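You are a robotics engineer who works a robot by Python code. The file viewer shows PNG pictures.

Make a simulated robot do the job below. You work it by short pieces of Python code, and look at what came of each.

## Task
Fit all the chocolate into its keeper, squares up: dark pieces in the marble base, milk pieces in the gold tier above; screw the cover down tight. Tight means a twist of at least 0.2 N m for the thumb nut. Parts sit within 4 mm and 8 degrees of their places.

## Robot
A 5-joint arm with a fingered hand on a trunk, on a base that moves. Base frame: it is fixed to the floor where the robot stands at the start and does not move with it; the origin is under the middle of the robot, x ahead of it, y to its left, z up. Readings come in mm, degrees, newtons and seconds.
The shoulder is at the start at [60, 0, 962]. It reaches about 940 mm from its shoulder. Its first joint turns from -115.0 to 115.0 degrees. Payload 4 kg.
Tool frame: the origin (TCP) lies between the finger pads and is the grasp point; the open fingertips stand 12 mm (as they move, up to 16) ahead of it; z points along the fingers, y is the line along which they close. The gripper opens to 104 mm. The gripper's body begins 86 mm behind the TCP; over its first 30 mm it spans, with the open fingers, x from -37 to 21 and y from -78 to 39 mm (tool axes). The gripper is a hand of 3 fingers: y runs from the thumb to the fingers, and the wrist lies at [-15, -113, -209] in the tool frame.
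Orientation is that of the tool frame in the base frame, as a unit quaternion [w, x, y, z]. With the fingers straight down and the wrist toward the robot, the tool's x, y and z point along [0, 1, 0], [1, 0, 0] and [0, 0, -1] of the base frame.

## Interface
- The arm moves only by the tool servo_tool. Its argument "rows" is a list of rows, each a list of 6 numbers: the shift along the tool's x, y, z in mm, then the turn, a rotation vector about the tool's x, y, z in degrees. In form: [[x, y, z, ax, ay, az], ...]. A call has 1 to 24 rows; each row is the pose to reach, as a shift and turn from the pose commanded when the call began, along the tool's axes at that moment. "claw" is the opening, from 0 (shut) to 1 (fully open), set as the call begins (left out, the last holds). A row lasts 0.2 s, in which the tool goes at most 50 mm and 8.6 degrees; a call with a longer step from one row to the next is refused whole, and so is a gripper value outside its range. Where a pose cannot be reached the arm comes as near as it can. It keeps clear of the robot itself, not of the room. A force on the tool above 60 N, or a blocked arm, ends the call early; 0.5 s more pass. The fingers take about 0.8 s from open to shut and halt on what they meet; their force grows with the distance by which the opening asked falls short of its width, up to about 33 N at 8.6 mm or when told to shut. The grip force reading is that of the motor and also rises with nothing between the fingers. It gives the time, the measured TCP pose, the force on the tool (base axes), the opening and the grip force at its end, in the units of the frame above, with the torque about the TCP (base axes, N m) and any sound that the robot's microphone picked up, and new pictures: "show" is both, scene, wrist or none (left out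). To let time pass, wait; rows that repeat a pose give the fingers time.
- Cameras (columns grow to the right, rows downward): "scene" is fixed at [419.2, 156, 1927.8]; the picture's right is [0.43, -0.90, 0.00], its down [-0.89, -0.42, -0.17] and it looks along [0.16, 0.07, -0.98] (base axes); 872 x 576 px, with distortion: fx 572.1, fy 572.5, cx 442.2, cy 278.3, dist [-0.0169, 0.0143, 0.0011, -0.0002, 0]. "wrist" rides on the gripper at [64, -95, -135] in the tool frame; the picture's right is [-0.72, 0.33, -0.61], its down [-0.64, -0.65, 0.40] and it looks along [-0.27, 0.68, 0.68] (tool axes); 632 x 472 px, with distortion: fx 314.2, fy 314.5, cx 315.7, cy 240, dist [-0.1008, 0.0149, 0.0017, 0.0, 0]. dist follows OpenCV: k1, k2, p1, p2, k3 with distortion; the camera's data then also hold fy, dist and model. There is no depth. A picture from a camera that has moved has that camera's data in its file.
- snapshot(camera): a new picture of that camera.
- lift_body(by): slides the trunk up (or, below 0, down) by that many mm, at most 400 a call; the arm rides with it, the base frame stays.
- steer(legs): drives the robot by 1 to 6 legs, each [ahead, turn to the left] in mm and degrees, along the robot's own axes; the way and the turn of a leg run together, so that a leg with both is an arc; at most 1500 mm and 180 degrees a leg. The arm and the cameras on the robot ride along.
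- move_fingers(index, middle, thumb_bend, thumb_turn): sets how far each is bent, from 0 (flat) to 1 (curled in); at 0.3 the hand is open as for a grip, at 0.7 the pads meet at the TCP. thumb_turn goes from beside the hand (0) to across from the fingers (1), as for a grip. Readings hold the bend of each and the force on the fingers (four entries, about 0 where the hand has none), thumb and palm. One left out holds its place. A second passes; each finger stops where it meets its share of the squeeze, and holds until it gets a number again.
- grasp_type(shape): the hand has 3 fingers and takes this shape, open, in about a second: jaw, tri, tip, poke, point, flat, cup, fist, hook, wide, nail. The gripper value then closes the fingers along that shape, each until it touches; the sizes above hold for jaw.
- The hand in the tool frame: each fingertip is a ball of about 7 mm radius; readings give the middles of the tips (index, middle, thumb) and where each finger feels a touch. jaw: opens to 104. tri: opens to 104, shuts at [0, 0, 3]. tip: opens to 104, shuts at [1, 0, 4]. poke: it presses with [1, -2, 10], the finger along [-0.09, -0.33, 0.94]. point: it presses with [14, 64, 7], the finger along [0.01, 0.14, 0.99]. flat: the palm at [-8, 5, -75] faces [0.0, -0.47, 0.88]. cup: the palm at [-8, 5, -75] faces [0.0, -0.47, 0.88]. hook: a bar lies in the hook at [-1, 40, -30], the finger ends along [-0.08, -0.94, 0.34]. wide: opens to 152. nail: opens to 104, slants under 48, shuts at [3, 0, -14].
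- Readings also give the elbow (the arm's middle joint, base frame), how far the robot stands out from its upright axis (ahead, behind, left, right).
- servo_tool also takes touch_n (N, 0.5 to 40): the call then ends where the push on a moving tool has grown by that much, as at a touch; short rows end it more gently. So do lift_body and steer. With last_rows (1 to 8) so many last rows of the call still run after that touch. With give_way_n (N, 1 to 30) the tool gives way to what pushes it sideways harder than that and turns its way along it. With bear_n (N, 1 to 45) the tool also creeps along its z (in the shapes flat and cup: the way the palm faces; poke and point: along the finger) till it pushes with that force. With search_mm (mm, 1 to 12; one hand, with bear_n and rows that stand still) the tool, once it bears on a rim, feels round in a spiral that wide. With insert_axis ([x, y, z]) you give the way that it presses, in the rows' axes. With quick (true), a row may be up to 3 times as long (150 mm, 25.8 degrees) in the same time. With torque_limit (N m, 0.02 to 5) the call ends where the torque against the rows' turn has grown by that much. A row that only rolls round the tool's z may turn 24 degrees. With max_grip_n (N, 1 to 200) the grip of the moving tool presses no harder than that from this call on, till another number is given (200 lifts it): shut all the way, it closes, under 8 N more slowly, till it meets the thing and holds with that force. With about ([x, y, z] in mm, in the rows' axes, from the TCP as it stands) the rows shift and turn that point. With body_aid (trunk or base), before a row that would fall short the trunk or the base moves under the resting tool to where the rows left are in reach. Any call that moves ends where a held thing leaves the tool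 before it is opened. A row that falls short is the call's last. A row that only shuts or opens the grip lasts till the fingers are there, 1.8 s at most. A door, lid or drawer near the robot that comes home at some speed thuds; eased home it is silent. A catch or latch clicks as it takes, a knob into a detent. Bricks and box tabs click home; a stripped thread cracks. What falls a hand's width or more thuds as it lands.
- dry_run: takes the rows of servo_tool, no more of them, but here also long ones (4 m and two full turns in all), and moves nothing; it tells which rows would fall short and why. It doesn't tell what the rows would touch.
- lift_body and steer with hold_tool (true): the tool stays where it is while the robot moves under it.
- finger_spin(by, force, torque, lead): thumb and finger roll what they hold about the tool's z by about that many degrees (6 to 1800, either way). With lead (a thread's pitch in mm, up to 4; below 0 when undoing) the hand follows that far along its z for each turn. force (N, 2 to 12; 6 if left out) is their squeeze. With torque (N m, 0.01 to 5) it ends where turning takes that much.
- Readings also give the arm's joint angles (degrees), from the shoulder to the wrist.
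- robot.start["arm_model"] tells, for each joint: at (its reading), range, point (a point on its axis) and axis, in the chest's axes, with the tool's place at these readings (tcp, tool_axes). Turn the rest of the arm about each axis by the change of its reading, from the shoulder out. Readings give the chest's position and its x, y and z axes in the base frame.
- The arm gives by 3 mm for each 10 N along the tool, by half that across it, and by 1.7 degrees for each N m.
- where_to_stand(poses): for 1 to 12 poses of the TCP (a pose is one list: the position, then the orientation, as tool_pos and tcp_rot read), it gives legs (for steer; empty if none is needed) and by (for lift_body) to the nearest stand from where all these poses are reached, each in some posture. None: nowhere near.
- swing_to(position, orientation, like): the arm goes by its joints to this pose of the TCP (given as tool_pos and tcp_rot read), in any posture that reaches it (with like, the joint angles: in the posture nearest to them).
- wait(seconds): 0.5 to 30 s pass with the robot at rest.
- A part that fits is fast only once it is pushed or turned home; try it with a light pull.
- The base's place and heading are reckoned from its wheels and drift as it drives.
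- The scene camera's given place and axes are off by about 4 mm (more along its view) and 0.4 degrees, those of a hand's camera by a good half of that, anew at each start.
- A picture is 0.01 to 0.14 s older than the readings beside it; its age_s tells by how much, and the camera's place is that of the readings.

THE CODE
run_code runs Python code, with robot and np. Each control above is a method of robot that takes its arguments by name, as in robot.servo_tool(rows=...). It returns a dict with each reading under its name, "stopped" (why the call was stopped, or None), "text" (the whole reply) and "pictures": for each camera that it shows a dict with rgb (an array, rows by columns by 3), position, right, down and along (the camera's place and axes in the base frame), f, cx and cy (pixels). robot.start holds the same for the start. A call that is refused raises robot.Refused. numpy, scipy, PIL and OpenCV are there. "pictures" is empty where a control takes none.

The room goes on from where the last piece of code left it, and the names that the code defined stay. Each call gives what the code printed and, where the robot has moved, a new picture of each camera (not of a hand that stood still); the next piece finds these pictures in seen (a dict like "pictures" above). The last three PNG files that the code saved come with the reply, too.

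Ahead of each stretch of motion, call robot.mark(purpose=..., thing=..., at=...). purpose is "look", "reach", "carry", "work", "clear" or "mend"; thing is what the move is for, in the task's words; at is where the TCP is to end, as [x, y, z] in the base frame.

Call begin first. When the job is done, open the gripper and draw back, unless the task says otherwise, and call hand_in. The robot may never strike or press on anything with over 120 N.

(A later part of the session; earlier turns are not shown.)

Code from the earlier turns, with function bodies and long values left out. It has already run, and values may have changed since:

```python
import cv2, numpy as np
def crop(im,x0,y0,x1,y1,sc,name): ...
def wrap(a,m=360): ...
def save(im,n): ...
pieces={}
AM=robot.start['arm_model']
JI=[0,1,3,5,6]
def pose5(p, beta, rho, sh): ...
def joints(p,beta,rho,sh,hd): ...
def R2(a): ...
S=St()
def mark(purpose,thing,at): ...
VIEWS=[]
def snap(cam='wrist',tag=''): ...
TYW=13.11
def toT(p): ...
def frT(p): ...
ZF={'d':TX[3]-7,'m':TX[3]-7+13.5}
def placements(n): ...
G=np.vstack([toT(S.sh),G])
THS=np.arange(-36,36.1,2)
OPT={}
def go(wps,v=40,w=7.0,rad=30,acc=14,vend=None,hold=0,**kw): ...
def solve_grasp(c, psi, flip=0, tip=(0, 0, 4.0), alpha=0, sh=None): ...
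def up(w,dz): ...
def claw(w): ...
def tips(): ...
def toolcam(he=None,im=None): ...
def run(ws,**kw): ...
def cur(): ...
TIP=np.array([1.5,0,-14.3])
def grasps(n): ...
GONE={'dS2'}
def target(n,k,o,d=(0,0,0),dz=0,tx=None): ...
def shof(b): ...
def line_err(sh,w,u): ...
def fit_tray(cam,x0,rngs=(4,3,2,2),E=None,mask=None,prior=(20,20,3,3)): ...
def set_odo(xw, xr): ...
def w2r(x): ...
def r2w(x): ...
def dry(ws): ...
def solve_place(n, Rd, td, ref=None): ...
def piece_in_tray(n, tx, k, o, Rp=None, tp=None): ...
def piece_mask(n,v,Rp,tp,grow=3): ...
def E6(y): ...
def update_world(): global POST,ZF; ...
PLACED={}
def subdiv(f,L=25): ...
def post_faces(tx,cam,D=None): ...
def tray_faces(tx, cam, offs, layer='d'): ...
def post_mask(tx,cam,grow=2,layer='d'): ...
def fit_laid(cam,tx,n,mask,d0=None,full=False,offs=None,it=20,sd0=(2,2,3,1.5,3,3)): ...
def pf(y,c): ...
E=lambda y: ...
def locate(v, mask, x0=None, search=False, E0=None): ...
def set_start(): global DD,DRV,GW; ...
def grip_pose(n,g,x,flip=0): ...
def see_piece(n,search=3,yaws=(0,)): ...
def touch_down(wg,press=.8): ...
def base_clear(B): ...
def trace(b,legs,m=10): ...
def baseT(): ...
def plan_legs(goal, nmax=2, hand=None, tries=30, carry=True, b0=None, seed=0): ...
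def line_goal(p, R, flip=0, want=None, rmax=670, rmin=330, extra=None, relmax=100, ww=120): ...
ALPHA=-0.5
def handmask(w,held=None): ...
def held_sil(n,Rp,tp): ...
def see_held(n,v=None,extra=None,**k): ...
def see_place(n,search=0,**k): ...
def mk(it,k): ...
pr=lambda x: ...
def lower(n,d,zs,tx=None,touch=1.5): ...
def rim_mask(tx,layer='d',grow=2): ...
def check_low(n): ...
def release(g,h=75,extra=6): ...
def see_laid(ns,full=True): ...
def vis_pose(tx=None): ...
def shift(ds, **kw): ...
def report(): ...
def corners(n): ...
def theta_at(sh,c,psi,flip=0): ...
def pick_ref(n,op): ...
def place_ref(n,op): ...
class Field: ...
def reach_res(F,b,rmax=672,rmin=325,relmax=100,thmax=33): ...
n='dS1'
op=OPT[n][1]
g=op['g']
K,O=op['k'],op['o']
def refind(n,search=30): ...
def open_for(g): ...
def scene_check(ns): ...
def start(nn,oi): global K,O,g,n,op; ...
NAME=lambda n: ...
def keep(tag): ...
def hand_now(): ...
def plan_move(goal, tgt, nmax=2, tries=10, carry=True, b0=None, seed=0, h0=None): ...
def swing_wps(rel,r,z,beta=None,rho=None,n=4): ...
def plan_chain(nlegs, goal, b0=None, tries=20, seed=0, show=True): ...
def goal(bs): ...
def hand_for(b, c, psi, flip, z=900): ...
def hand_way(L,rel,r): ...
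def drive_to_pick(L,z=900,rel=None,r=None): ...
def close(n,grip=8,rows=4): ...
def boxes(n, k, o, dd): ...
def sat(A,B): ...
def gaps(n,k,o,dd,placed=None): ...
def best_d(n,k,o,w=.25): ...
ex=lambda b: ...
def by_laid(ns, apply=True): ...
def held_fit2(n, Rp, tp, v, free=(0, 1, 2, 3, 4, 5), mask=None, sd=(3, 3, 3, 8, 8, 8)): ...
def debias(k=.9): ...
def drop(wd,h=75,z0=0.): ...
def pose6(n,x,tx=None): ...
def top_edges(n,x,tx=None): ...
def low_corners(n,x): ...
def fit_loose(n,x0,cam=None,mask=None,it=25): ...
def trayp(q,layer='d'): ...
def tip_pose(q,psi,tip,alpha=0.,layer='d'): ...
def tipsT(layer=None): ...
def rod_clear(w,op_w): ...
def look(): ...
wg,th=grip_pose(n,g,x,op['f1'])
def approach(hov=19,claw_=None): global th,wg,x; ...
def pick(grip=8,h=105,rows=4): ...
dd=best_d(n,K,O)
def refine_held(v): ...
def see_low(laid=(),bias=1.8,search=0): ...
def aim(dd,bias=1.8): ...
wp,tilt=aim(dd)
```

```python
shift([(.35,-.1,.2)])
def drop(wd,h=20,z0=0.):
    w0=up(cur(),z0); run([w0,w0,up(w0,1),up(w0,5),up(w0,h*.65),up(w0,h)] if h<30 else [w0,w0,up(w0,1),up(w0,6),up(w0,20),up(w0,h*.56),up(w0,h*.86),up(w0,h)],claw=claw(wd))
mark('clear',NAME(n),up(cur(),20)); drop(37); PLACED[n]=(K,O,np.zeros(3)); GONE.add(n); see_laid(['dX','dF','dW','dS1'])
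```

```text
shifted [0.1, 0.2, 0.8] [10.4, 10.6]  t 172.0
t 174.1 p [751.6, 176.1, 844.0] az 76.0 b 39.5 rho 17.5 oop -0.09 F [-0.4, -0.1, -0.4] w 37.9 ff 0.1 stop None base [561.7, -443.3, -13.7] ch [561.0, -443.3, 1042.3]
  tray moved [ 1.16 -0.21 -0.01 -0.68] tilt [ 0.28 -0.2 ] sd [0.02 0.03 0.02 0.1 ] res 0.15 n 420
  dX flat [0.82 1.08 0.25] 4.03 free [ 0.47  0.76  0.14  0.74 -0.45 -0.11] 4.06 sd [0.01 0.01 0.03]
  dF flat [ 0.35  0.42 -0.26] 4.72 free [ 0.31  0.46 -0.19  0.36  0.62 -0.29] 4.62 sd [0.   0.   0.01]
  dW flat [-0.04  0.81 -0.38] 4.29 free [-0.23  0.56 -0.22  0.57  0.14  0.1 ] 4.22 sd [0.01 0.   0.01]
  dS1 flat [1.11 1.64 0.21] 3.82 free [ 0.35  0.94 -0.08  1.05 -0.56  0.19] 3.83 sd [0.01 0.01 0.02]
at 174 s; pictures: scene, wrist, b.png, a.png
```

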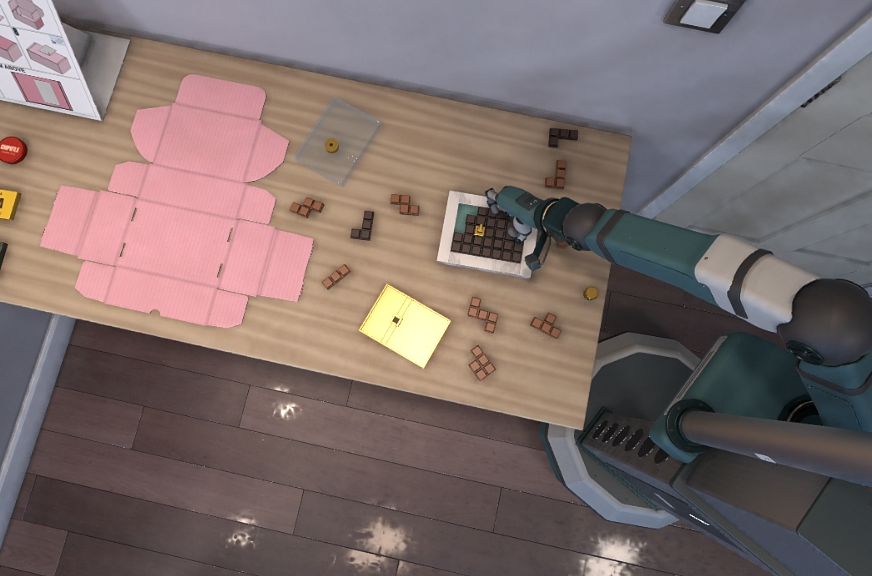

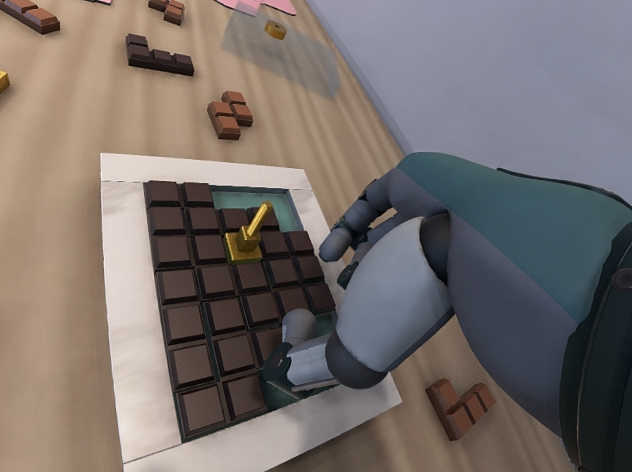

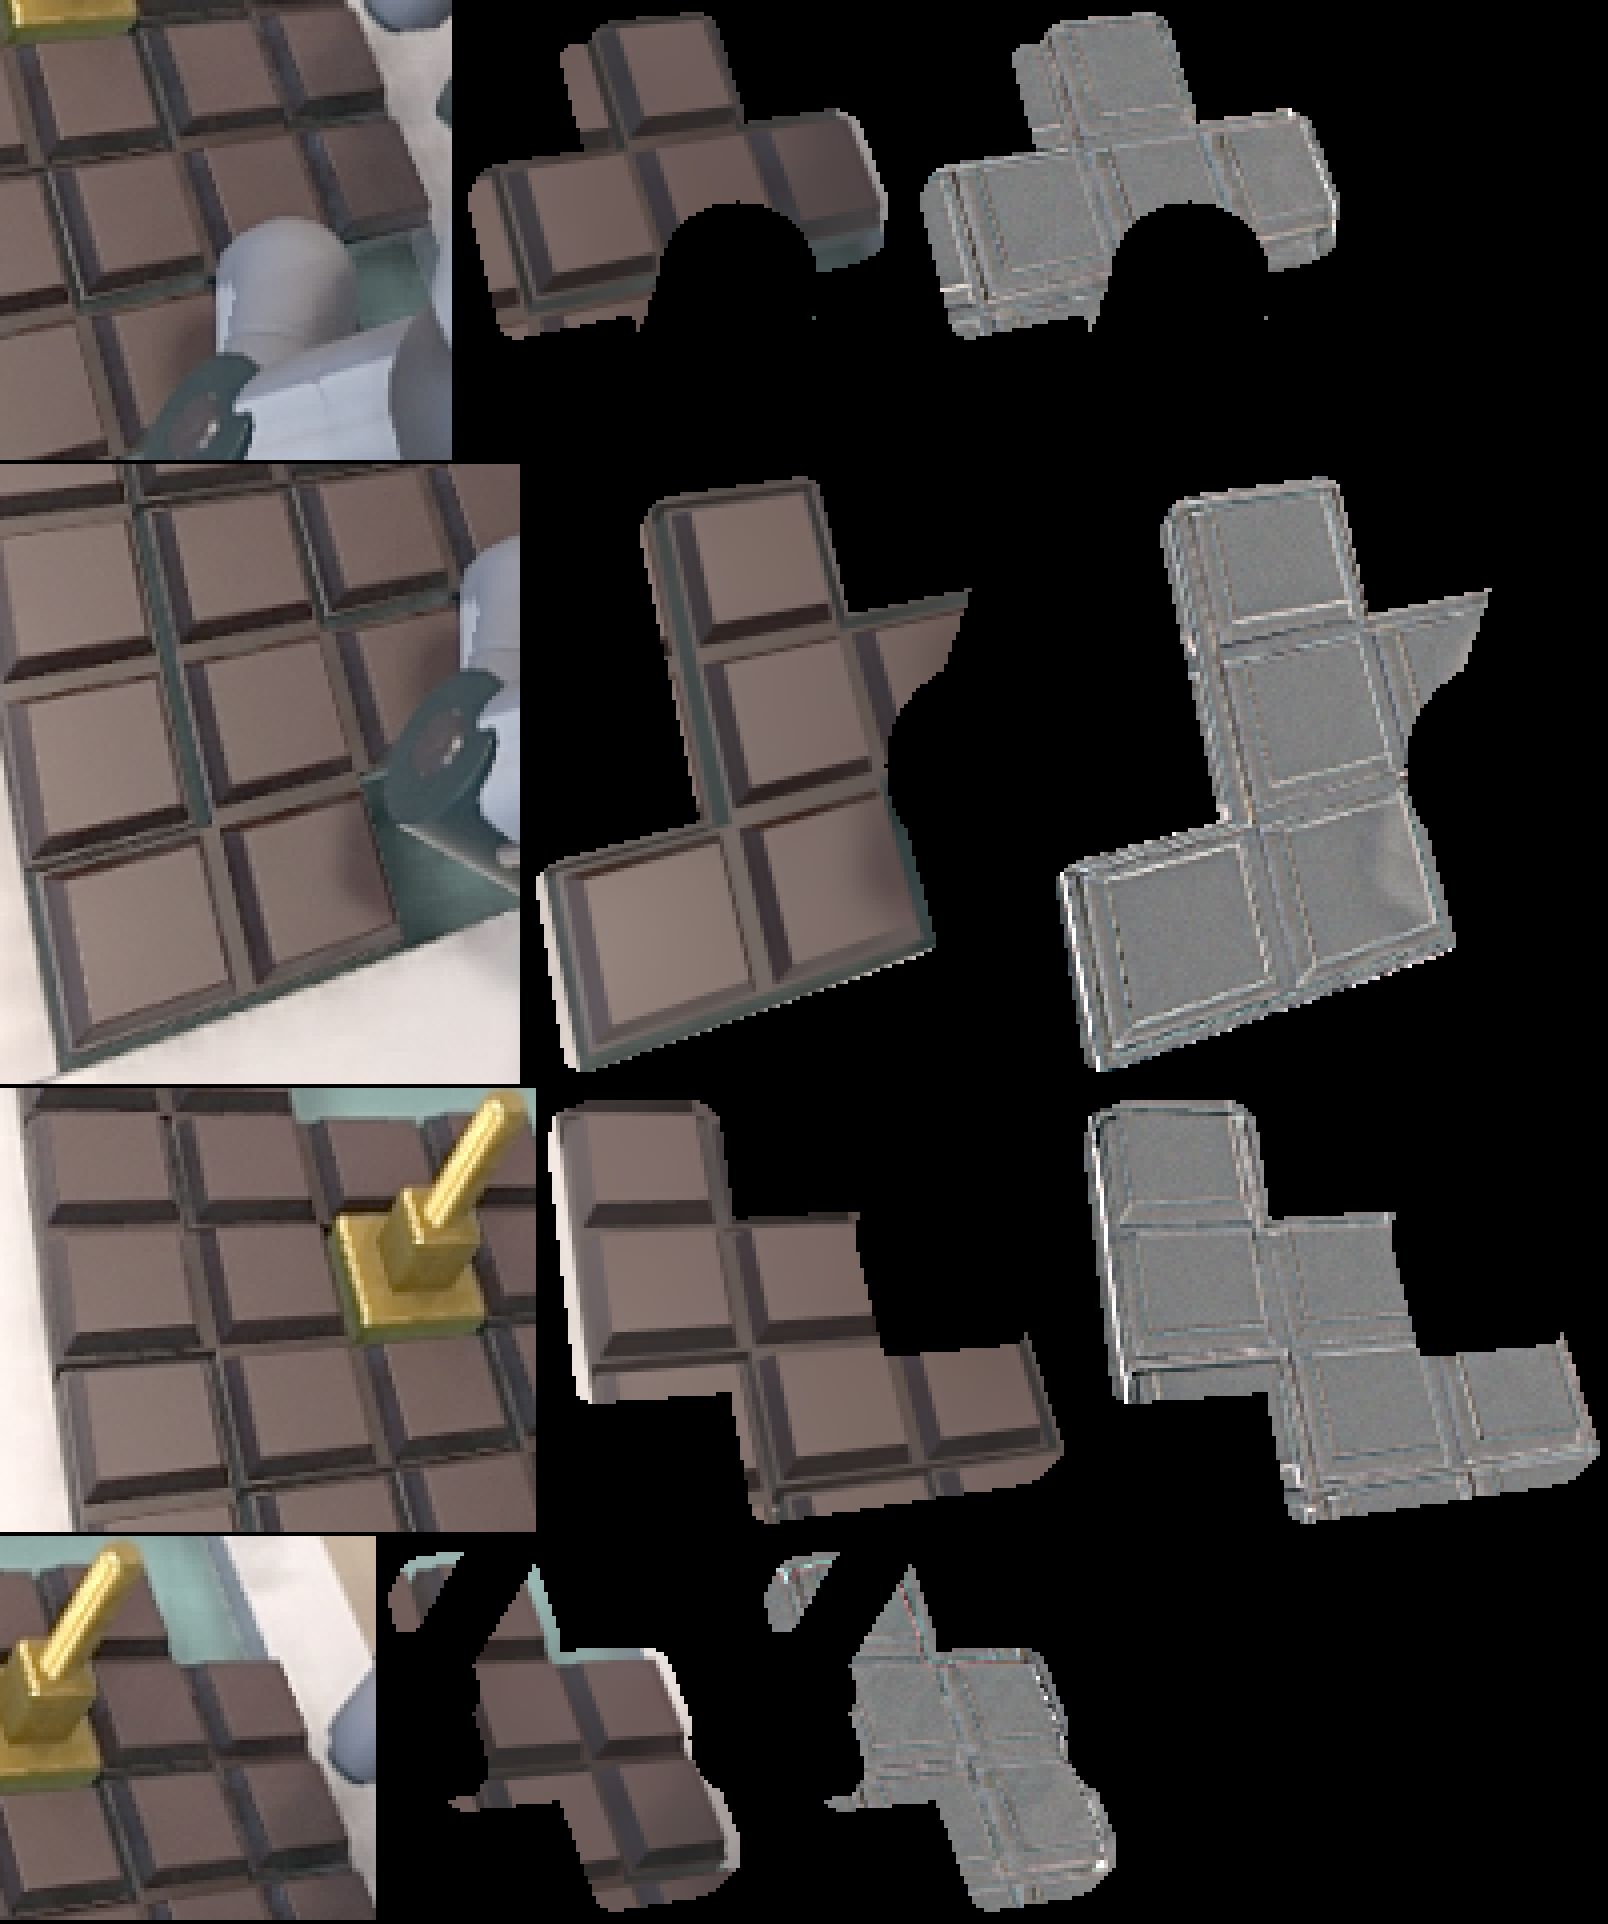

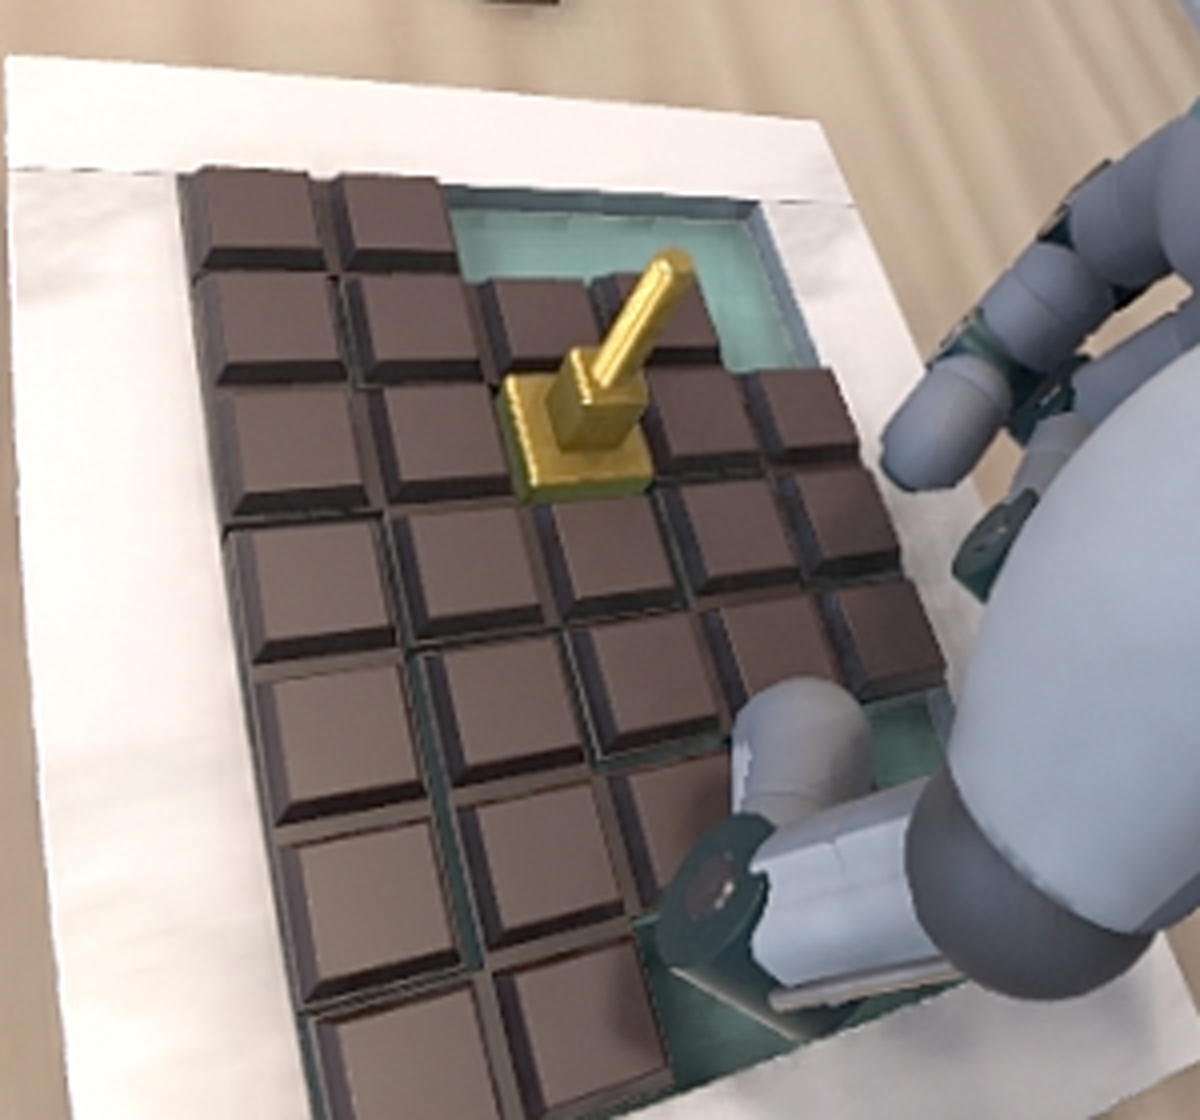

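```python
t38=tips().copy(); print(t38)
w1,th=tip_pose((40,42.5,16),72,t38[0],5); w2,_=tip_pose((34,34.2,15.5),72,t38[0],5); R=pose5(w1[:3],w1[3],w1[4],S.sh)[0]
print(th,rod_clear(w1,41),rod_clear(w2,41),'thumb z',(R@t38[2]+w1[:3])[2]-trayp((0,0,0))[2],cur(),w1)
mark('work','dark chocolate piece (S)',w2); go([up(w1,22),up(w1,3)],v=20,rad=15,acc=7); look()
```

```text
[[  0.8  25.3 -13.2]
 [ -9.1  -3.6 -48.3]
 [  1.  -25.9 -15.2]]
-6.694560121900305 (np.float64(17.561508614045042), np.float64(20.999021671418312)) (np.float64(21.367841547241888), np.float64(23.456686180244766)) thumb z 22.417892955463344 [751.6  176.1  844.    39.52  17.46] [756.04 214.8  823.3   32.58 -12.45]
t 176.2 p [755.9, 215.0, 827.4] az 77.9 b 32.7 rho -12.4 oop -0.11 F [-0.7, 0.2, -0.4] w 37.2 ff 0.0 stop None base [561.7, -443.3, -13.7] ch [560.9, -443.4, 1042.3]
  tray moved [-0.38 -0.54 -0.09  1.14] tilt [ 0.79 -0.56] sd [0.01 0.04 0.02 0.05] res 0.17 n 405
[[40.39 43.19 18.99]
 [24.26 -5.03 25.34]] [0.0, 0.0, 0.1, 0.0, 0.1, 0.0] [-0.7, 0.2, -0.4]
at 176 s; pictures: scene, wrist, a.png
```

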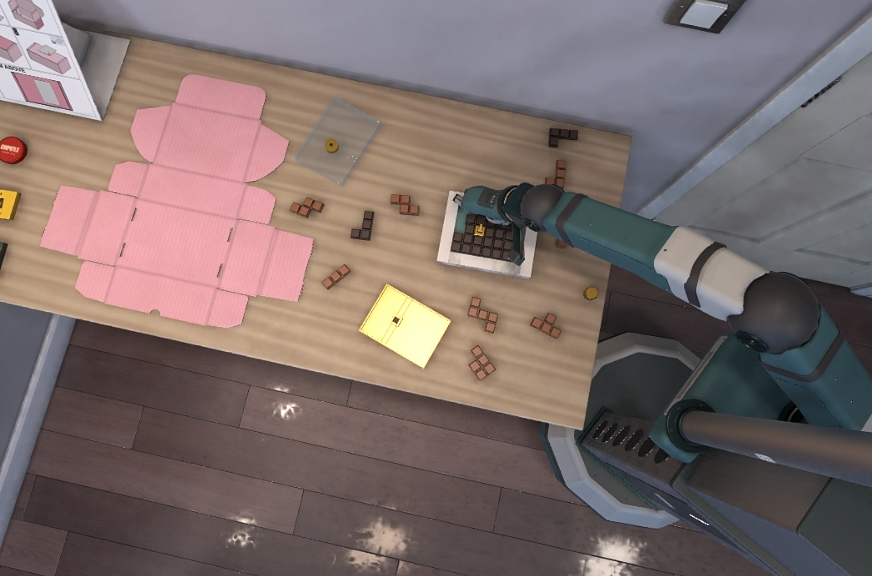

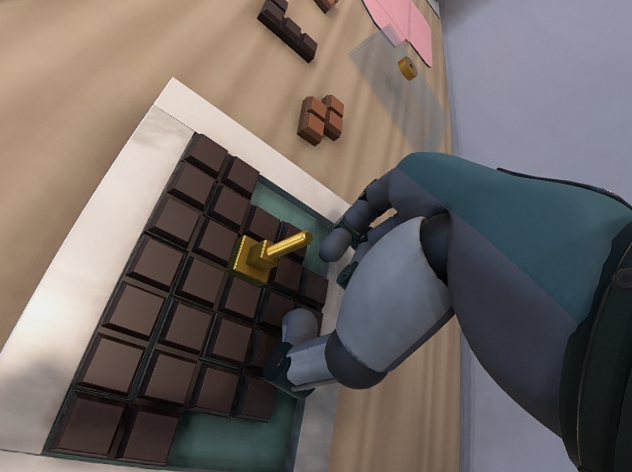

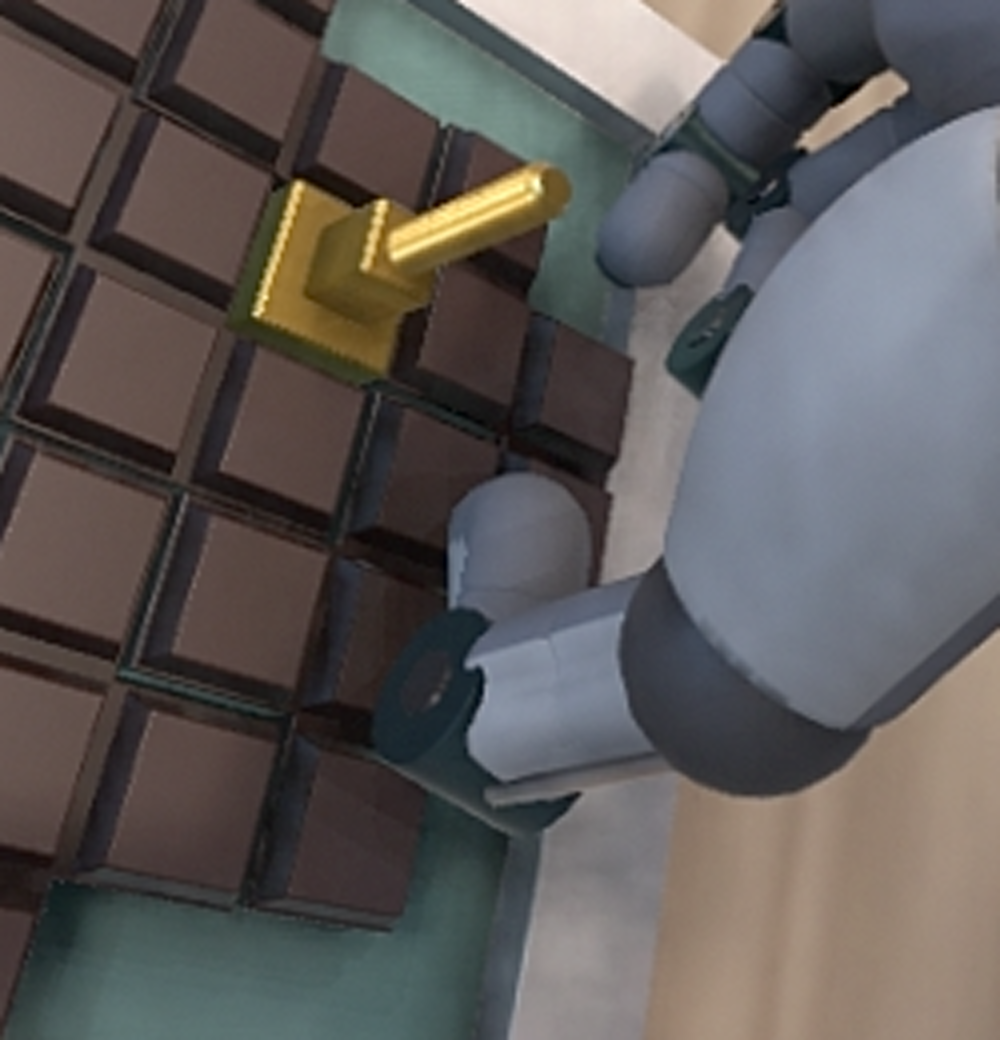

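```python
q0=tipsT()[0]; Q=[(39.5,41,16),(37.5,38.3,14.6),(36,36.6,14.5),(35,35.5,14.5),(34.2,34.6,14.5)]
shift([tuple(np.array(q)-q0) for q in Q],touch_n=2.0); look()
for k_ in ['dS1','dX','dF','dW','dS2','dI']:
    a=fit_laid(S.c2,S.tx,k_,S.m); print(k_,a[0][:3],PLACED[k_][2],a[2])
```

```text
shifted [-1.0, -0.2, 0.4] [0.3, 0.1]  t 177.6
  tray moved [-1.03  0.8   0.15 -0.77] tilt [ 0.57 -0.3 ] sd [0.02 0.04 0.02 0.05] res 0.18 n 449
[[ 34.34  34.14  14.17]
 [ 18.19 -14.08  20.53]] [0.3, 0.0, 0.1, 0.1, 0.1, 0.0] [-1.0, -0.2, 0.4]
dS1 [0.32 0.23 4.18] [1.11 1.64 0.21] 4.3768125191647265
dX [ 0.56 -0.16 -0.81] [0.82 1.08 0.25] 4.180288888353949
dF [ 0.53  0.63 -0.03] [ 0.35  0.42 -0.26] 4.809871874260864
dW [ 0.08  1.12 -0.74] [-0.04  0.81 -0.38] 4.585201997298132
dS2 [-0.04  0.81 -0.86] [-0.16  0.36 -0.68] 3.824678621541778
dI [-0.25  0.53 -0.58] [-0.57  0.15 -0.56] 4.830555120742704
at 178 s; pictures: scene, wrist, a.png
```

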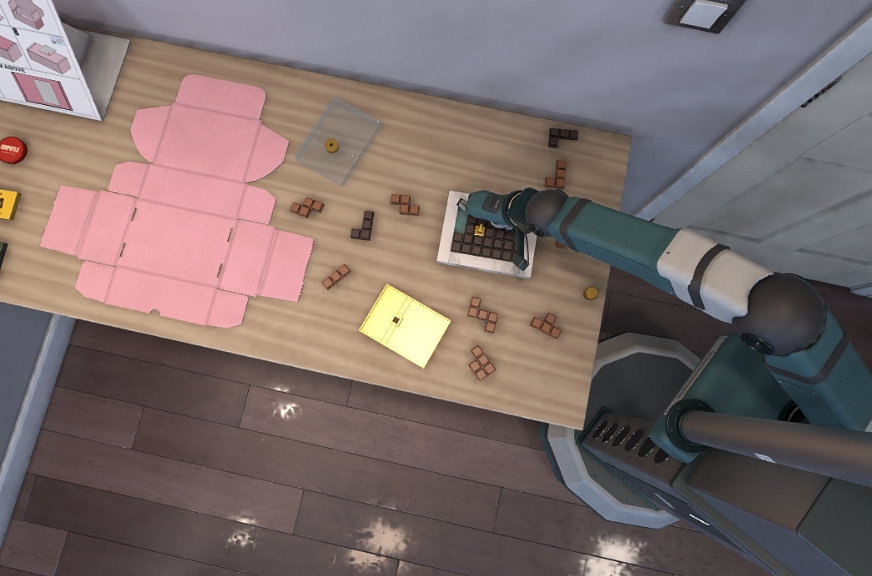

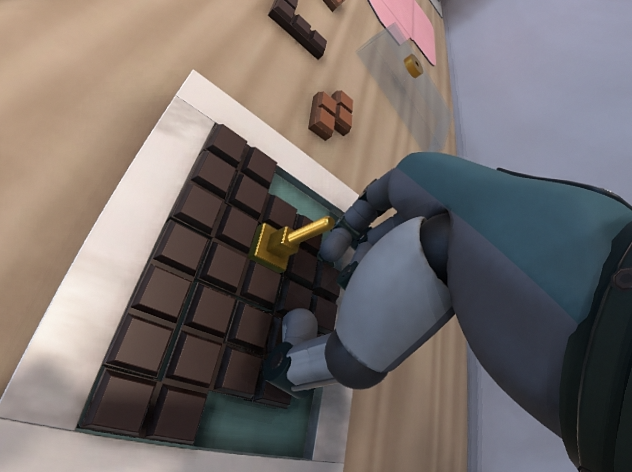

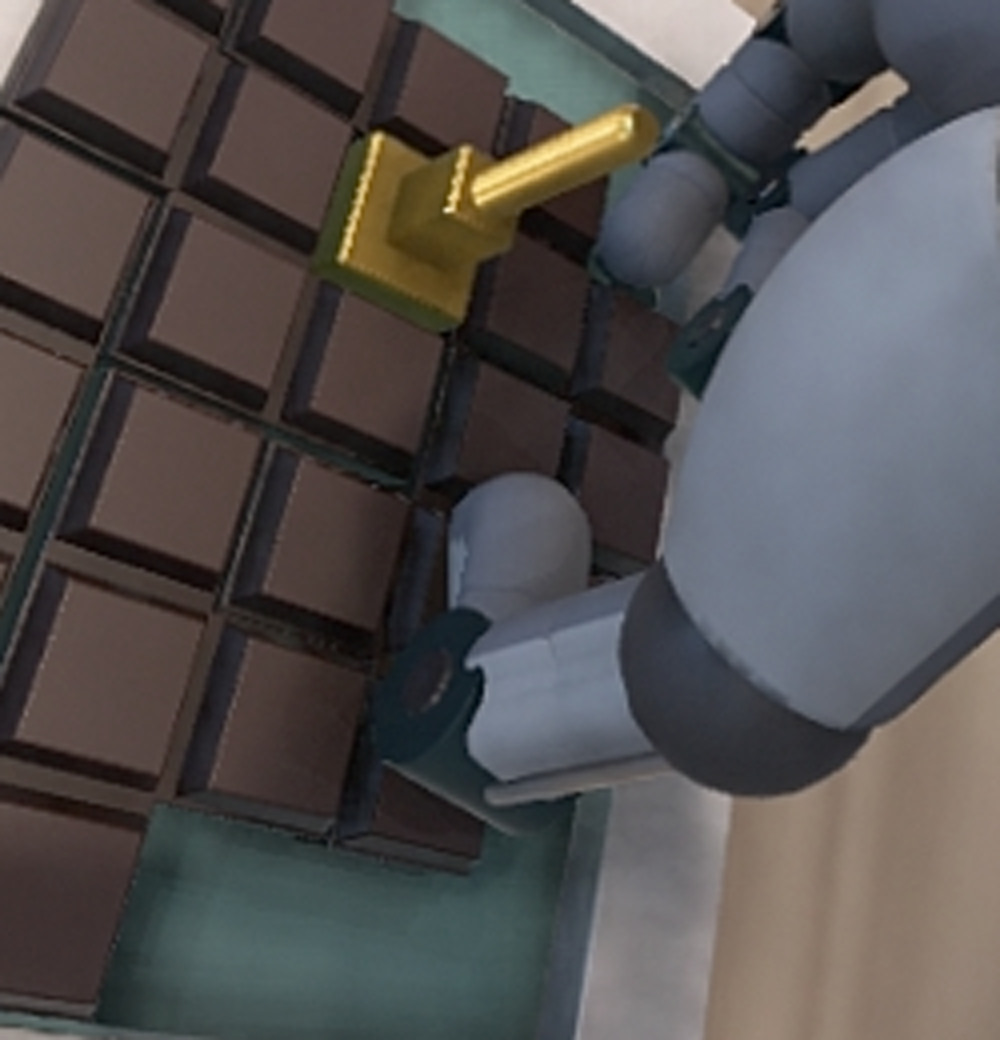

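```python
w0=cur(); e=np.r_[R2(S.tx[2])@[1.2,1.2],0,0,0]; mark('clear','dark chocolate piece (S)',up(w0,78))
run([w0+e+[0,0,1.5,0,0]]+[up(w0+e,z) for z in (8,24,46,66,78)]); PLACED['dS1']=(*PLACED['dS1'][:2],np.zeros(3)); see_laid(['dS1','dX','dF','dW','dS2','dI'],full=False)
for m_ in ('dL1','dL2'): best_d(m_,OPT[m_][0]['k'],OPT[m_][0]['o'])
print(baseT())
```

```text
t 179.3 p [751.5, 206.1, 898.3] az 78.1 b 32.8 rho -12.1 oop -0.10 F [-0.7, 0.0, 0.8] w 36.3 ff 0.1 stop None base [561.7, -443.3, -13.7] ch [560.9, -443.4, 1042.3]
  tray moved [-0.35  0.26 -0.1  -1.66] tilt [ 0.03 -0.04] sd [0.02 0.03 0.02 0.05] res 0.13 n 502
  dS1 flat [ 0.26 -1.3  -0.43] 4.47 free [ 0.26 -1.3  -0.43  0.    0.    0.  ] 4.47 sd [0.01 0.01 0.03]
  dX flat [ 0.36  1.22 -0.8 ] 5.43 free [ 0.36  1.22 -0.8   0.    0.    0.  ] 5.43 sd [0.01 0.01 0.03]
  dF flat [ 0.18  0.19 -0.32] 5.24 free [ 0.18  0.19 -0.32  0.    0.    0.  ] 5.24 sd [0.   0.   0.01]
  dW flat [-0.22  0.48 -0.41] 4.80 free [-0.22  0.48 -0.41  0.    0.    0.  ] 4.80 sd [0.01 0.   0.01]
  dS2 flat [-0.18  0.36 -0.53] 4.40 free [-0.18  0.36 -0.53  0.    0.    0.  ] 4.40 sd [0.01 0.01 0.02]
  dI flat [-0.48  0.04 -0.57] 5.49 free [-0.48  0.04 -0.57  0.    0.    0.  ] 5.49 sd [0.   0.   0.01]
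  best [ 0.06 -0.06 -0.1 ] {'x+': 0.86, 'y-': 1.07, 'dF': 0.87, 'dX': 0.85}
  best [ 0.17  0.11 -0.02] {'x+': 0.79, 'y+': 1.04, 'dS2': 0.81, 'dS1': 0.63}
[ 434.66 -553.29  -27.39]
at 179 s; pictures: scene, wrist, a.png
```

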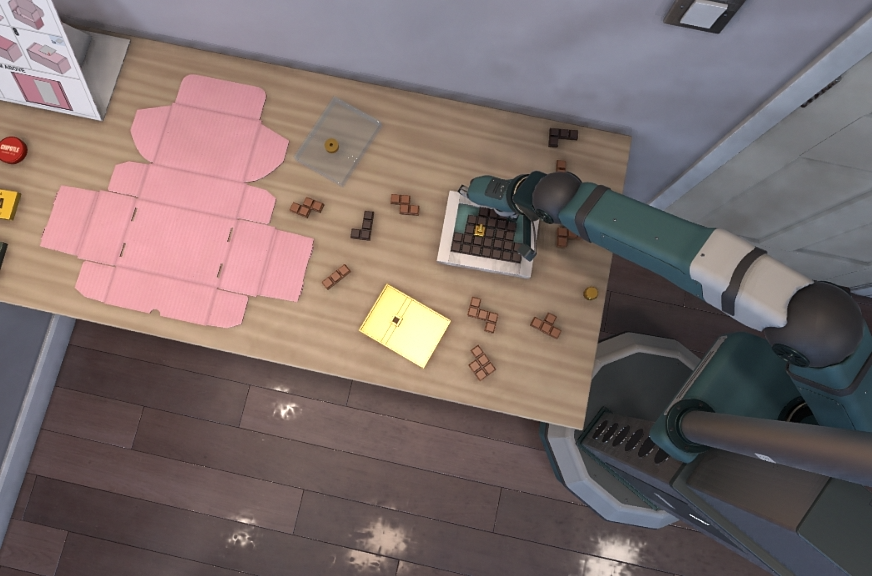

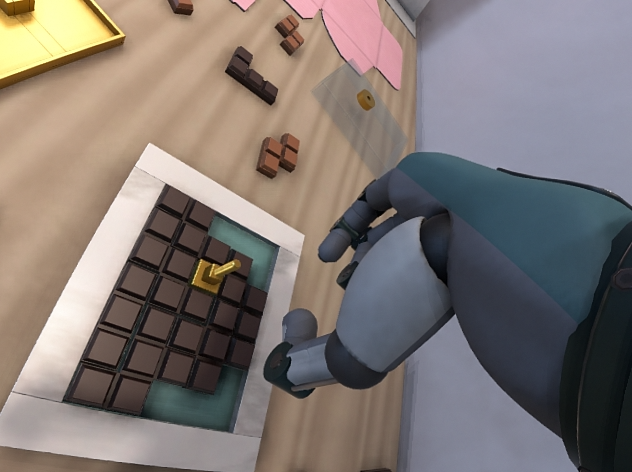

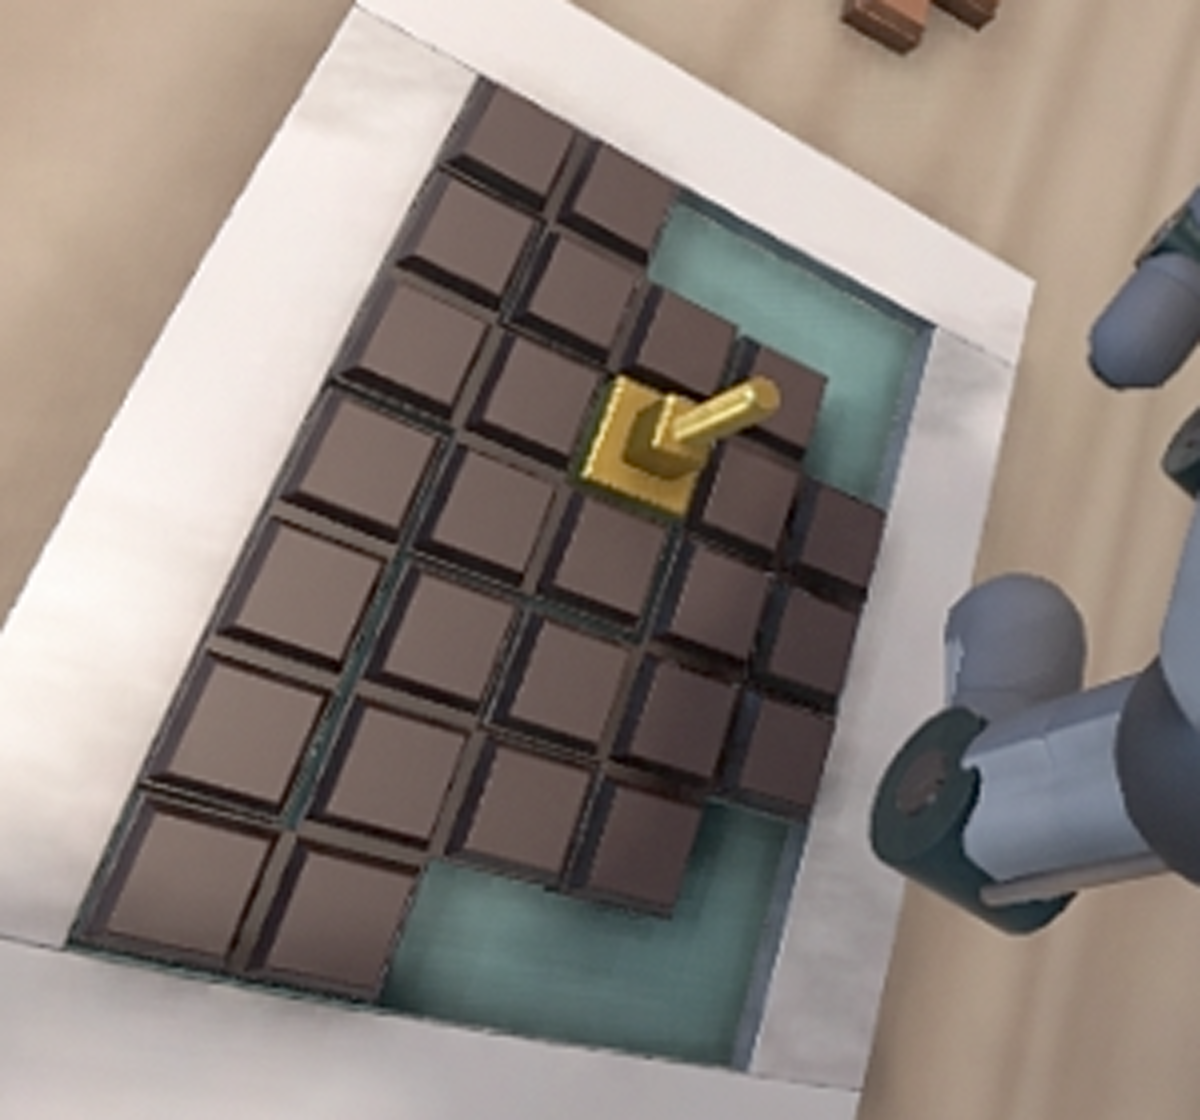

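```python
for d0 in ([.4,-.6,-.8],[.4,0,-.8],[.4,-1.2,-.8]):
    a=fit_laid(S.c2,S.tx,'dX',S.m,d0=np.array(d0)); print(a[0][:3],a[2])
PLACED['dX']=(*PLACED['dX'][:2],a[0][:3]); a=fit_laid(S.c2,S.tx,'dS1',S.m); print(a[0][:3],a[2]); PLACED['dS1']=(*PLACED['dS1'][:2],a[0][:3])
for m_ in ('dL1','dL2'): best_d(m_,OPT[m_][0]['k'],OPT[m_][0]['o'])
print(THS, len(G))
for m_ in ('dL1','dL2'):
    print(m_,placements(m_)); 
    for g_ in grasps(m_): print('  ',g_, 'ps1 T %.0f'%wrap(pieces[m_]['x'][2]+g_['dir']-TYW),'ps2',wrap(90*placements(m_)[0][0]+g_['dir']))
```

```text
[ 0.3  -0.66 -0.69] 4.164562374226369
[ 0.29 -0.66 -0.68] 4.147158848418026
[ 0.29 -0.68 -0.7 ] 4.166553750901193
[ 0.26 -1.3  -0.43] 3.9873929939914308
  best [ 0.03 -0.45 -0.35] {'x+': 0.79, 'y-': 0.58, 'dF': 0.85, 'dX': 0.49}
  best [ 0.17  0.11 -0.03] {'x+': 0.79, 'y+': 1.04, 'dS2': 0.81, 'dS1': 0.63}
[-36. -34. -32. -30. -28. -26. -24. -22. -20. -18. -16. -14. -12. -10.  -8.  -6.  -4.  -2.   0.   2.   4.   6.   8.  10.  12.  14.  16.  18.  20.  22.  24.
  26.  28.  30.  32.  34.  36.] 485
dL1 [(3, array([ 2, -3]))]
   {'c': array([  0., -30.]), 'dir': 0, 'w': 19.0, 'off': np.float64(15.0), 'kind': 'face'} ps1 T 7 ps2 -90.0
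   {'c': array([  0., -30.]), 'dir': 180, 'w': 19.0, 'off': np.float64(15.0), 'kind': 'face'} ps1 T -173 ps2 90.0
   {'c': array([  0., -19.]), 'dir': 0, 'w': 19.0, 'off': np.float64(4.0), 'kind': 'face'} ps1 T 7 ps2 -90.0
   {'c': array([  0., -19.]), 'dir': 180, 'w': 19.0, 'off': np.float64(4.0), 'kind': 'face'} ps1 T -173 ps2 90.0
   {'c': array([-10.,  -4.]), 'dir': 0, 'w': 39.0, 'off': np.float64(11.0), 'kind': 'face'} ps1 T 7 ps2 -90.0
   {'c': array([-10.,  -4.]), 'dir': 180, 'w': 39.0, 'off': np.float64(11.0), 'kind': 'face'} ps1 T -173 ps2 90.0
   {'c': array([-19.,   0.]), 'dir': 90, 'w': 19.0, 'off': np.float64(14.0), 'kind': 'face'} ps1 T 97 ps2 0.0
   {'c': array([-19.,   0.]), 'dir': 270, 'w': 19.0, 'off': np.float64(14.0), 'kind': 'face'} ps1 T -83 ps2 -180.0
dL2 [(2, array([0, 3]))]
   {'c': array([-40.,  19.]), 'dir': 0, 'w': 19.0, 'off': np.float64(14.0), 'kind': 'face'} ps1 T 5 ps2 -180.0
   {'c': array([-40.,  19.]), 'dir': 180, 'w': 19.0, 'off': np.float64(14.0), 'kind': 'face'} ps1 T -175 ps2 0.0
   {'c': array([-36.,  10.]), 'dir': 90, 'w': 39.0, 'off': np.float64(11.0), 'kind': 'face'} ps1 T 95 ps2 -90.0
   {'c': array([-36.,  10.]), 'dir': 270, 'w': 39.0, 'off': np.float64(11.0), 'kind': 'face'} ps1 T -85 ps2 90.0
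   {'c': array([-21.,   0.]), 'dir': 90, 'w': 19.0, 'off': np.float64(4.0), 'kind': 'face'} ps1 T 95 ps2 -90.0
   {'c': array([-21.,   0.]), 'dir': 270, 'w': 19.0, 'off': np.float64(4.0), 'kind': 'face'} ps1 T -85 ps2 90.0
   {'c': array([-10.,   0.]), 'dir': 90, 'w': 19.0, 'off': np.float64(15.0), 'kind': 'face'} ps1 T 95 ps2 -90.0
   {'c': array([-10.,   0.]), 'dir': 270, 'w': 19.0, 'off': np.float64(15.0), 'kind': 'face'} ps1 T -85 ps2 90.0
at 179 s; pictures: none, as the robot has not moved
```

```python
o1,o2=OPT['dL1'][0],OPT['dL2'][0]
FA1,FA2,FB1,FB2=Field(*pick_ref('dL1',o1)),Field(*place_ref('dL1',o1)),Field(*pick_ref('dL2',o2)),Field(*place_ref('dL2',o2))
for sh in ([750,-600],[750,-680],[700,-640],[650,-560],[750,-760]): print(sh,np.round(FA1(np.array(sh,float)),0))
for x_ in (150,220,290):
    for y in (50,150,200,250,300,350,400,450):
        sh=np.array([x_,y],float); print(sh,np.round(FA2(sh),0),np.round(FB1(sh),0),np.round(FB2(sh),0))
```

```text
[750, -600] [-25. 441.  67.]
[750, -680] [-23. 520.  70.]
[700, -640] [-29. 493.  65.]
[650, -560] [-38. 429.  58.]
[750, -760] [-21. 598.  72.]
[150.  50.] [ -7. 525.  -7.] [ 17. 725.  26.] [ -2. 519.   0.]
[150. 150.] [-14. 539. -15.] [  9. 681.  16.] [ -8. 524.  -9.]
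[150. 200.] [-17. 550. -19.] [  5. 667.  11.] [-12. 531. -12.]
[150. 250.] [-21. 563. -23.] [  0. 659.   5.] [-15. 540. -17.]
[150. 300.] [-24. 579. -26.] [ -4. 657.  -0.] [-18. 552. -21.]
[150. 350.] [-28. 596. -30.] [ -8. 662.  -6.] [-22. 566. -24.]
[150. 400.] [-32. 616. -33.] [-13. 673. -11.] [-26. 582. -27.]
[150. 450.] [-36. 637. -36.] [-17. 690. -17.] [-30. 600. -31.]
[220.  50.] [ -8. 455.  -8.] [ 20. 667.  29.] [ -2. 449.   0.]
[220. 150.] [-15. 470. -17.] [ 11. 616.  19.] [ -9. 454.  -9.]
[220. 200.] [-19. 482. -21.] [  6. 599.  13.] [-13. 461. -14.]
[220. 250.] [-23. 496. -25.] [  1. 590.   6.] [-17. 471. -18.]
[220. 300.] [-27. 512. -29.] [ -4. 587.  -0.] [-21. 484. -22.]
[220. 350.] [-31. 531. -32.] [ -9. 593.  -7.] [-25. 499. -26.]
[220. 400.] [-36. 551. -36.] [-14. 606. -13.] [-29. 516. -30.]
[220. 450.] [-41. 572. -38.] [-20. 627. -19.] [-33. 535. -34.]
[290.  50.] [ -8. 386.  -9.] [ 25. 613.  34.] [ -2. 379.   0.]
[290. 150.] [-17. 402. -19.] [ 14. 552.  22.] [-10. 385. -11.]
[290. 200.] [-21. 414. -24.] [  8. 532.  15.] [-14. 392. -16.]
[290. 250.] [-26. 429. -28.] [  2. 520.   7.] [-19. 403. -21.]
[290. 300.] [-31. 446. -32.] [ -4. 517.  -0.] [-23. 416. -25.]
[290. 350.] [-36. 465. -36.] [-10. 524.  -8.] [-28. 432. -29.]
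[290. 400.] [-41. 485. -39.] [-16. 541. -15.] [-33. 449. -33.]
[290. 450.] [-47. 507. -42.] [-23. 566. -22.] [-38. 469. -37.]
at 179 s; pictures: none, as the robot has not moved
```

```python
print([AM['range'][i] for i in JI])
c,psi,fl=pick_ref('dL2',o2)
for sh in ([150,300],[150,320],[150,350],[180,330],[220,320],[220,350]):
    shm=np.r_[frT(np.array(sh,float)),1042]; w,th=solve_grasp(c,psi,1,tip=TIP,alpha=ALPHA,sh=shm); print(sh,w,round(th,1),joints(w[:3],w[3],w[4],shm,TYW),joints(w[:3]+[0,0,105],w[3],w[4],shm,TYW))
```

```text
[[-112.0, 112.0], [-18.0, 155.0], [2.0, 147.0], [-115.0, 115.0], [-172.0, 172.0]]
[150, 300] [609.48 436.84 793.38 -37.67 173.75] -3.8 [  0.17  67.42  50.95  99.29 173.75] [  0.17  58.81  49.94 108.91 173.75]
[150, 320] [609.35 437.25 793.46 -37.85 170.91] -5.6 [  2.43  67.7   50.4   99.75 170.91] [  2.43  59.11  49.38 109.36 170.91]
[150, 350] [609.15 437.87 793.61 -38.27 166.66] -8.2 [  5.8   68.65  48.56 101.05 166.66] [  5.8   60.11  47.52 110.62 166.66]
[180, 330] [609.27 437.49 793.52 -38.   169.21] -6.6 [  3.78  61.42  62.97  93.61 169.21] [  3.78  52.3   62.16 103.53 169.21]
[220, 320] [609.32 437.32 793.48 -37.89 170.42] -5.9 [  2.81  54.51  76.88  86.5  170.42] [  2.81  44.68  76.19  97.02 170.42]
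[220, 350] [609.09 438.04 793.66 -38.41 165.49] -9.0 [  6.72  55.21  75.56  87.64 165.49] [  6.72  45.44  74.88  98.08 165.49]
at 179 s; pictures: none, as the robot has not moved
```

```python
start('dL1',0)
def goal(bs):
    a,b,c=bs; sa,sb,sc=shof(a),shof(b),shof(c)
    return np.r_[reach_res(FA1,a),reach_res(FA2,b),reach_res(FB1,b,rmax=660),reach_res(FB2,c),(FA1(sa)[0]-FA2(sb)[0])*2,max(FB1(sb)[0]+7,0)*3,(FB1(sb)[0]-FB2(sc)[0])*2,(FA1(sa)[0]+24)/3]
for nl in ([1,2,1],[1,3,1]): L,E_,c=plan_chain(nl,goal,tries=10); print([np.round(F_(shof(b)),0) for F_,b in ((FA1,E_[0]),(FA2,E_[1]),(FB1,E_[1]),(FB2,E_[2]))])
```

```text
dL1 {'c': array([-19.,   0.]), 'dir': 90, 'w': 19.0, 'off': np.float64(14.0), 'kind': 'face'} 3 [ 2 -3]
  cost 7.7 [[259.0, 39.0], [-1162.0, -125.0], [-256.0, 21.0], [204.0, -0.0]] ends [[686.0, -589.0, 11.0], [153.0, 396.0, -93.0], [143.0, 193.0, -93.0]] sh [[745.0, -578.0], [150.0, 336.0], [140.0, 133.0]] goal [0.0, 0.0, 0.0, 0.0, 0.0, 0.0, 0.0, 0.0, 0.0, 0.0, 0.1, 0.0, 0.0, 0.0, 0.0, 0.0, 0.0, 0.0, 0.0, 0.0, 0.1, 0.1, 0.0, -1.0] clear 4
[array([-27., 420.,  66.]), array([-27., 591., -29.]), array([ -7., 660.,  -4.]), array([ -7., 532.,  -7.])]
  cost 9.4 [[244.0, 26.0], [-957.0, -67.0], [-443.0, -0.0], [452.0, 128.0], [-231.0, -22.0]] ends [[670.0, -613.0, -1.0], [120.0, 284.0, 60.0], [-29.0, 110.0, 38.0]] sh [[730.0, -614.0], [150.0, 336.0], [18.0, 147.0]] goal [0.0, 0.0, 0.0, 0.0, 0.0, 0.0, 0.0, 0.0, 0.0, 0.0, 0.0, 0.0, 0.0, 0.0, 0.0, 0.0, 0.0, 0.0, 0.0, 0.0, 0.2, 0.1, 0.0, -1.0] clear 12
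[array([-27., 459.,  66.]), array([-27., 591., -29.]), array([ -7., 660.,  -4.]), array([ -7., 655.,  -7.])]
at 179 s; pictures: none, as the robot has not moved
```

```python
L,E_,c=plan_chain([1,2,1],goal,tries=10); print(hand_for(E_[0],*pick_ref(n,op)),hand_now())
drive_to_pick(L[:1],rel=66,r=540); x=refind(n); wg,th=grip_pose(n,g,x,op['f1']); print(wg,th,joints(wg[:3],wg[3],wg[4],S.sh,S.hd))
```

```text
cost 7.7 [[259.0, 39.0], [-1162.0, -125.0], [-256.0, 21.0], [204.0, -0.0]] ends [[686.0, -589.0, 11.0], [153.0, 396.0, -93.0], [143.0, 193.0, -93.0]] sh [[745.0, -578.0], [150.0, 336.0], [140.0, 133.0]] goal [0.0, 0.0, 0.0, 0.0, 0.0, 0.0, 0.0, 0.0, 0.0, 0.0, 0.1, 0.0, 0.0, 0.0, 0.0, 0.0, 0.0, 0.0, 0.0, 0.0, 0.1, 0.1, 0.0, -1.0] clear 4
(np.float64(54.13206171112364), np.float64(560.4722796505075), np.float64(45.010939333399584), np.float64(-39.76179458796528)) [ 31.52 676.15]
  hand way [[910.0, -244.0], [911.0, -201.0], [907.0, -158.0], [896.0, -116.0], [879.0, -76.0]] max x 912 base clear 4
t 181.8 p [950.3, -28.5, 901.7] az 53.5 b 45.1 rho -39.7 oop -0.10 F [-0.2, 1.0, 0.9] w 31.6 ff 0.1 stop None base [561.7, -443.3, -13.7] ch [560.9, -443.5, 1042.3]
t 184.0 p [872.3, 146.0, 903.6] az 91.3 b 45.1 rho -39.9 oop 0.02 F [-1.0, 0.2, 0.2] w 31.6 ff 0.2 stop None base [824.6, -420.1, 23.9] ch [819.1, -420.0, 1041.7]
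  found dL1 [ 2.93  2.07 -0.34  2.88] res 3.7
  base [ 690.81 -594.81   10.73]
[978.01 158.93 796.12  44.63 -38.83] -26.139222159162394 [-56.31  36.93 116.65 -18.21 -38.83]
at 184 s; pictures: scene, wrist, b.png
```

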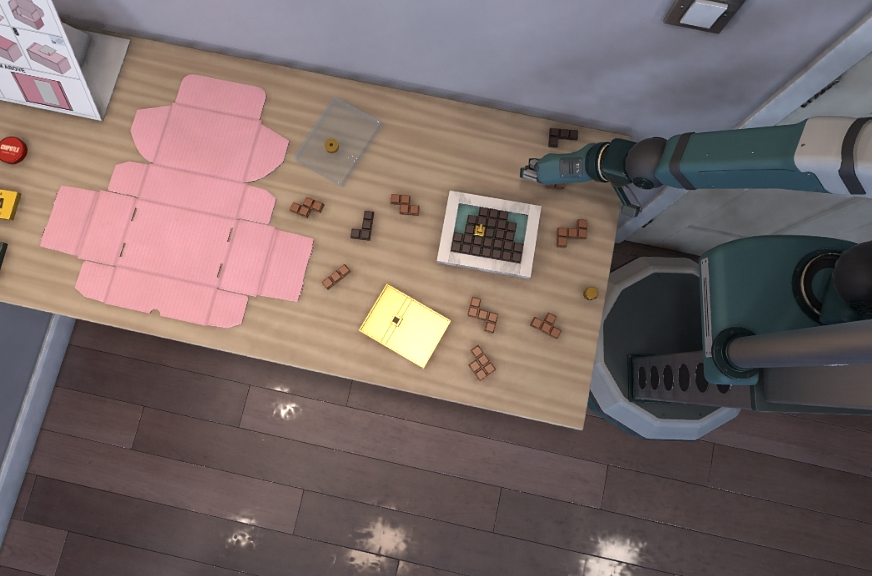

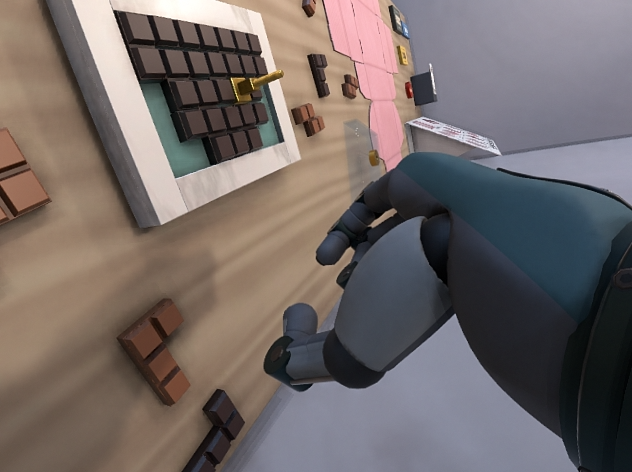

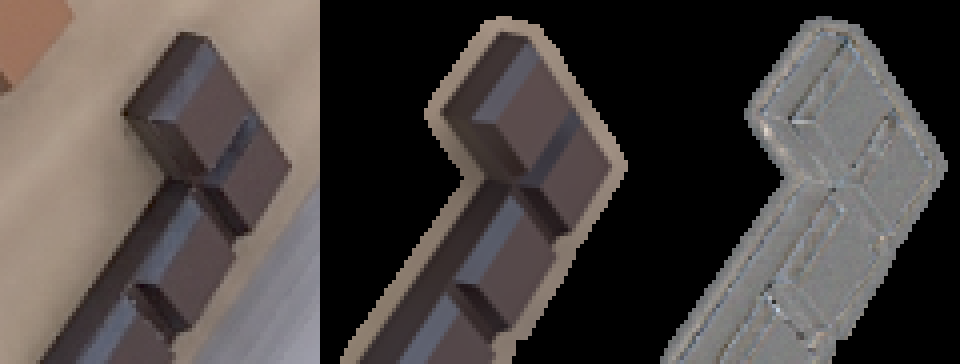

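```python
approach(20); print(toT(r2w(S.p[:2])))
```

```text
t 186.0 p [978.8, 160.1, 814.4] az 80.4 b 44.6 rho -38.8 oop -0.04 F [0.4, -0.7, -0.1] w 31.6 ff 0.1 stop None base [824.5, -420.1, 23.9] ch [819.6, -419.7, 1041.7]
  seen dL1 [ 0.45 -0.12  0.06  0.06] res 3.3 tips [-18.2   24.72  25.66 -18.49 -23.09  26.4 ]
[ -0.32  -1.29 -18.21   0.06  -0.08] -26.21010758228356
[980.29 -67.34]
at 186 s; pictures: scene, wrist, b.png
```

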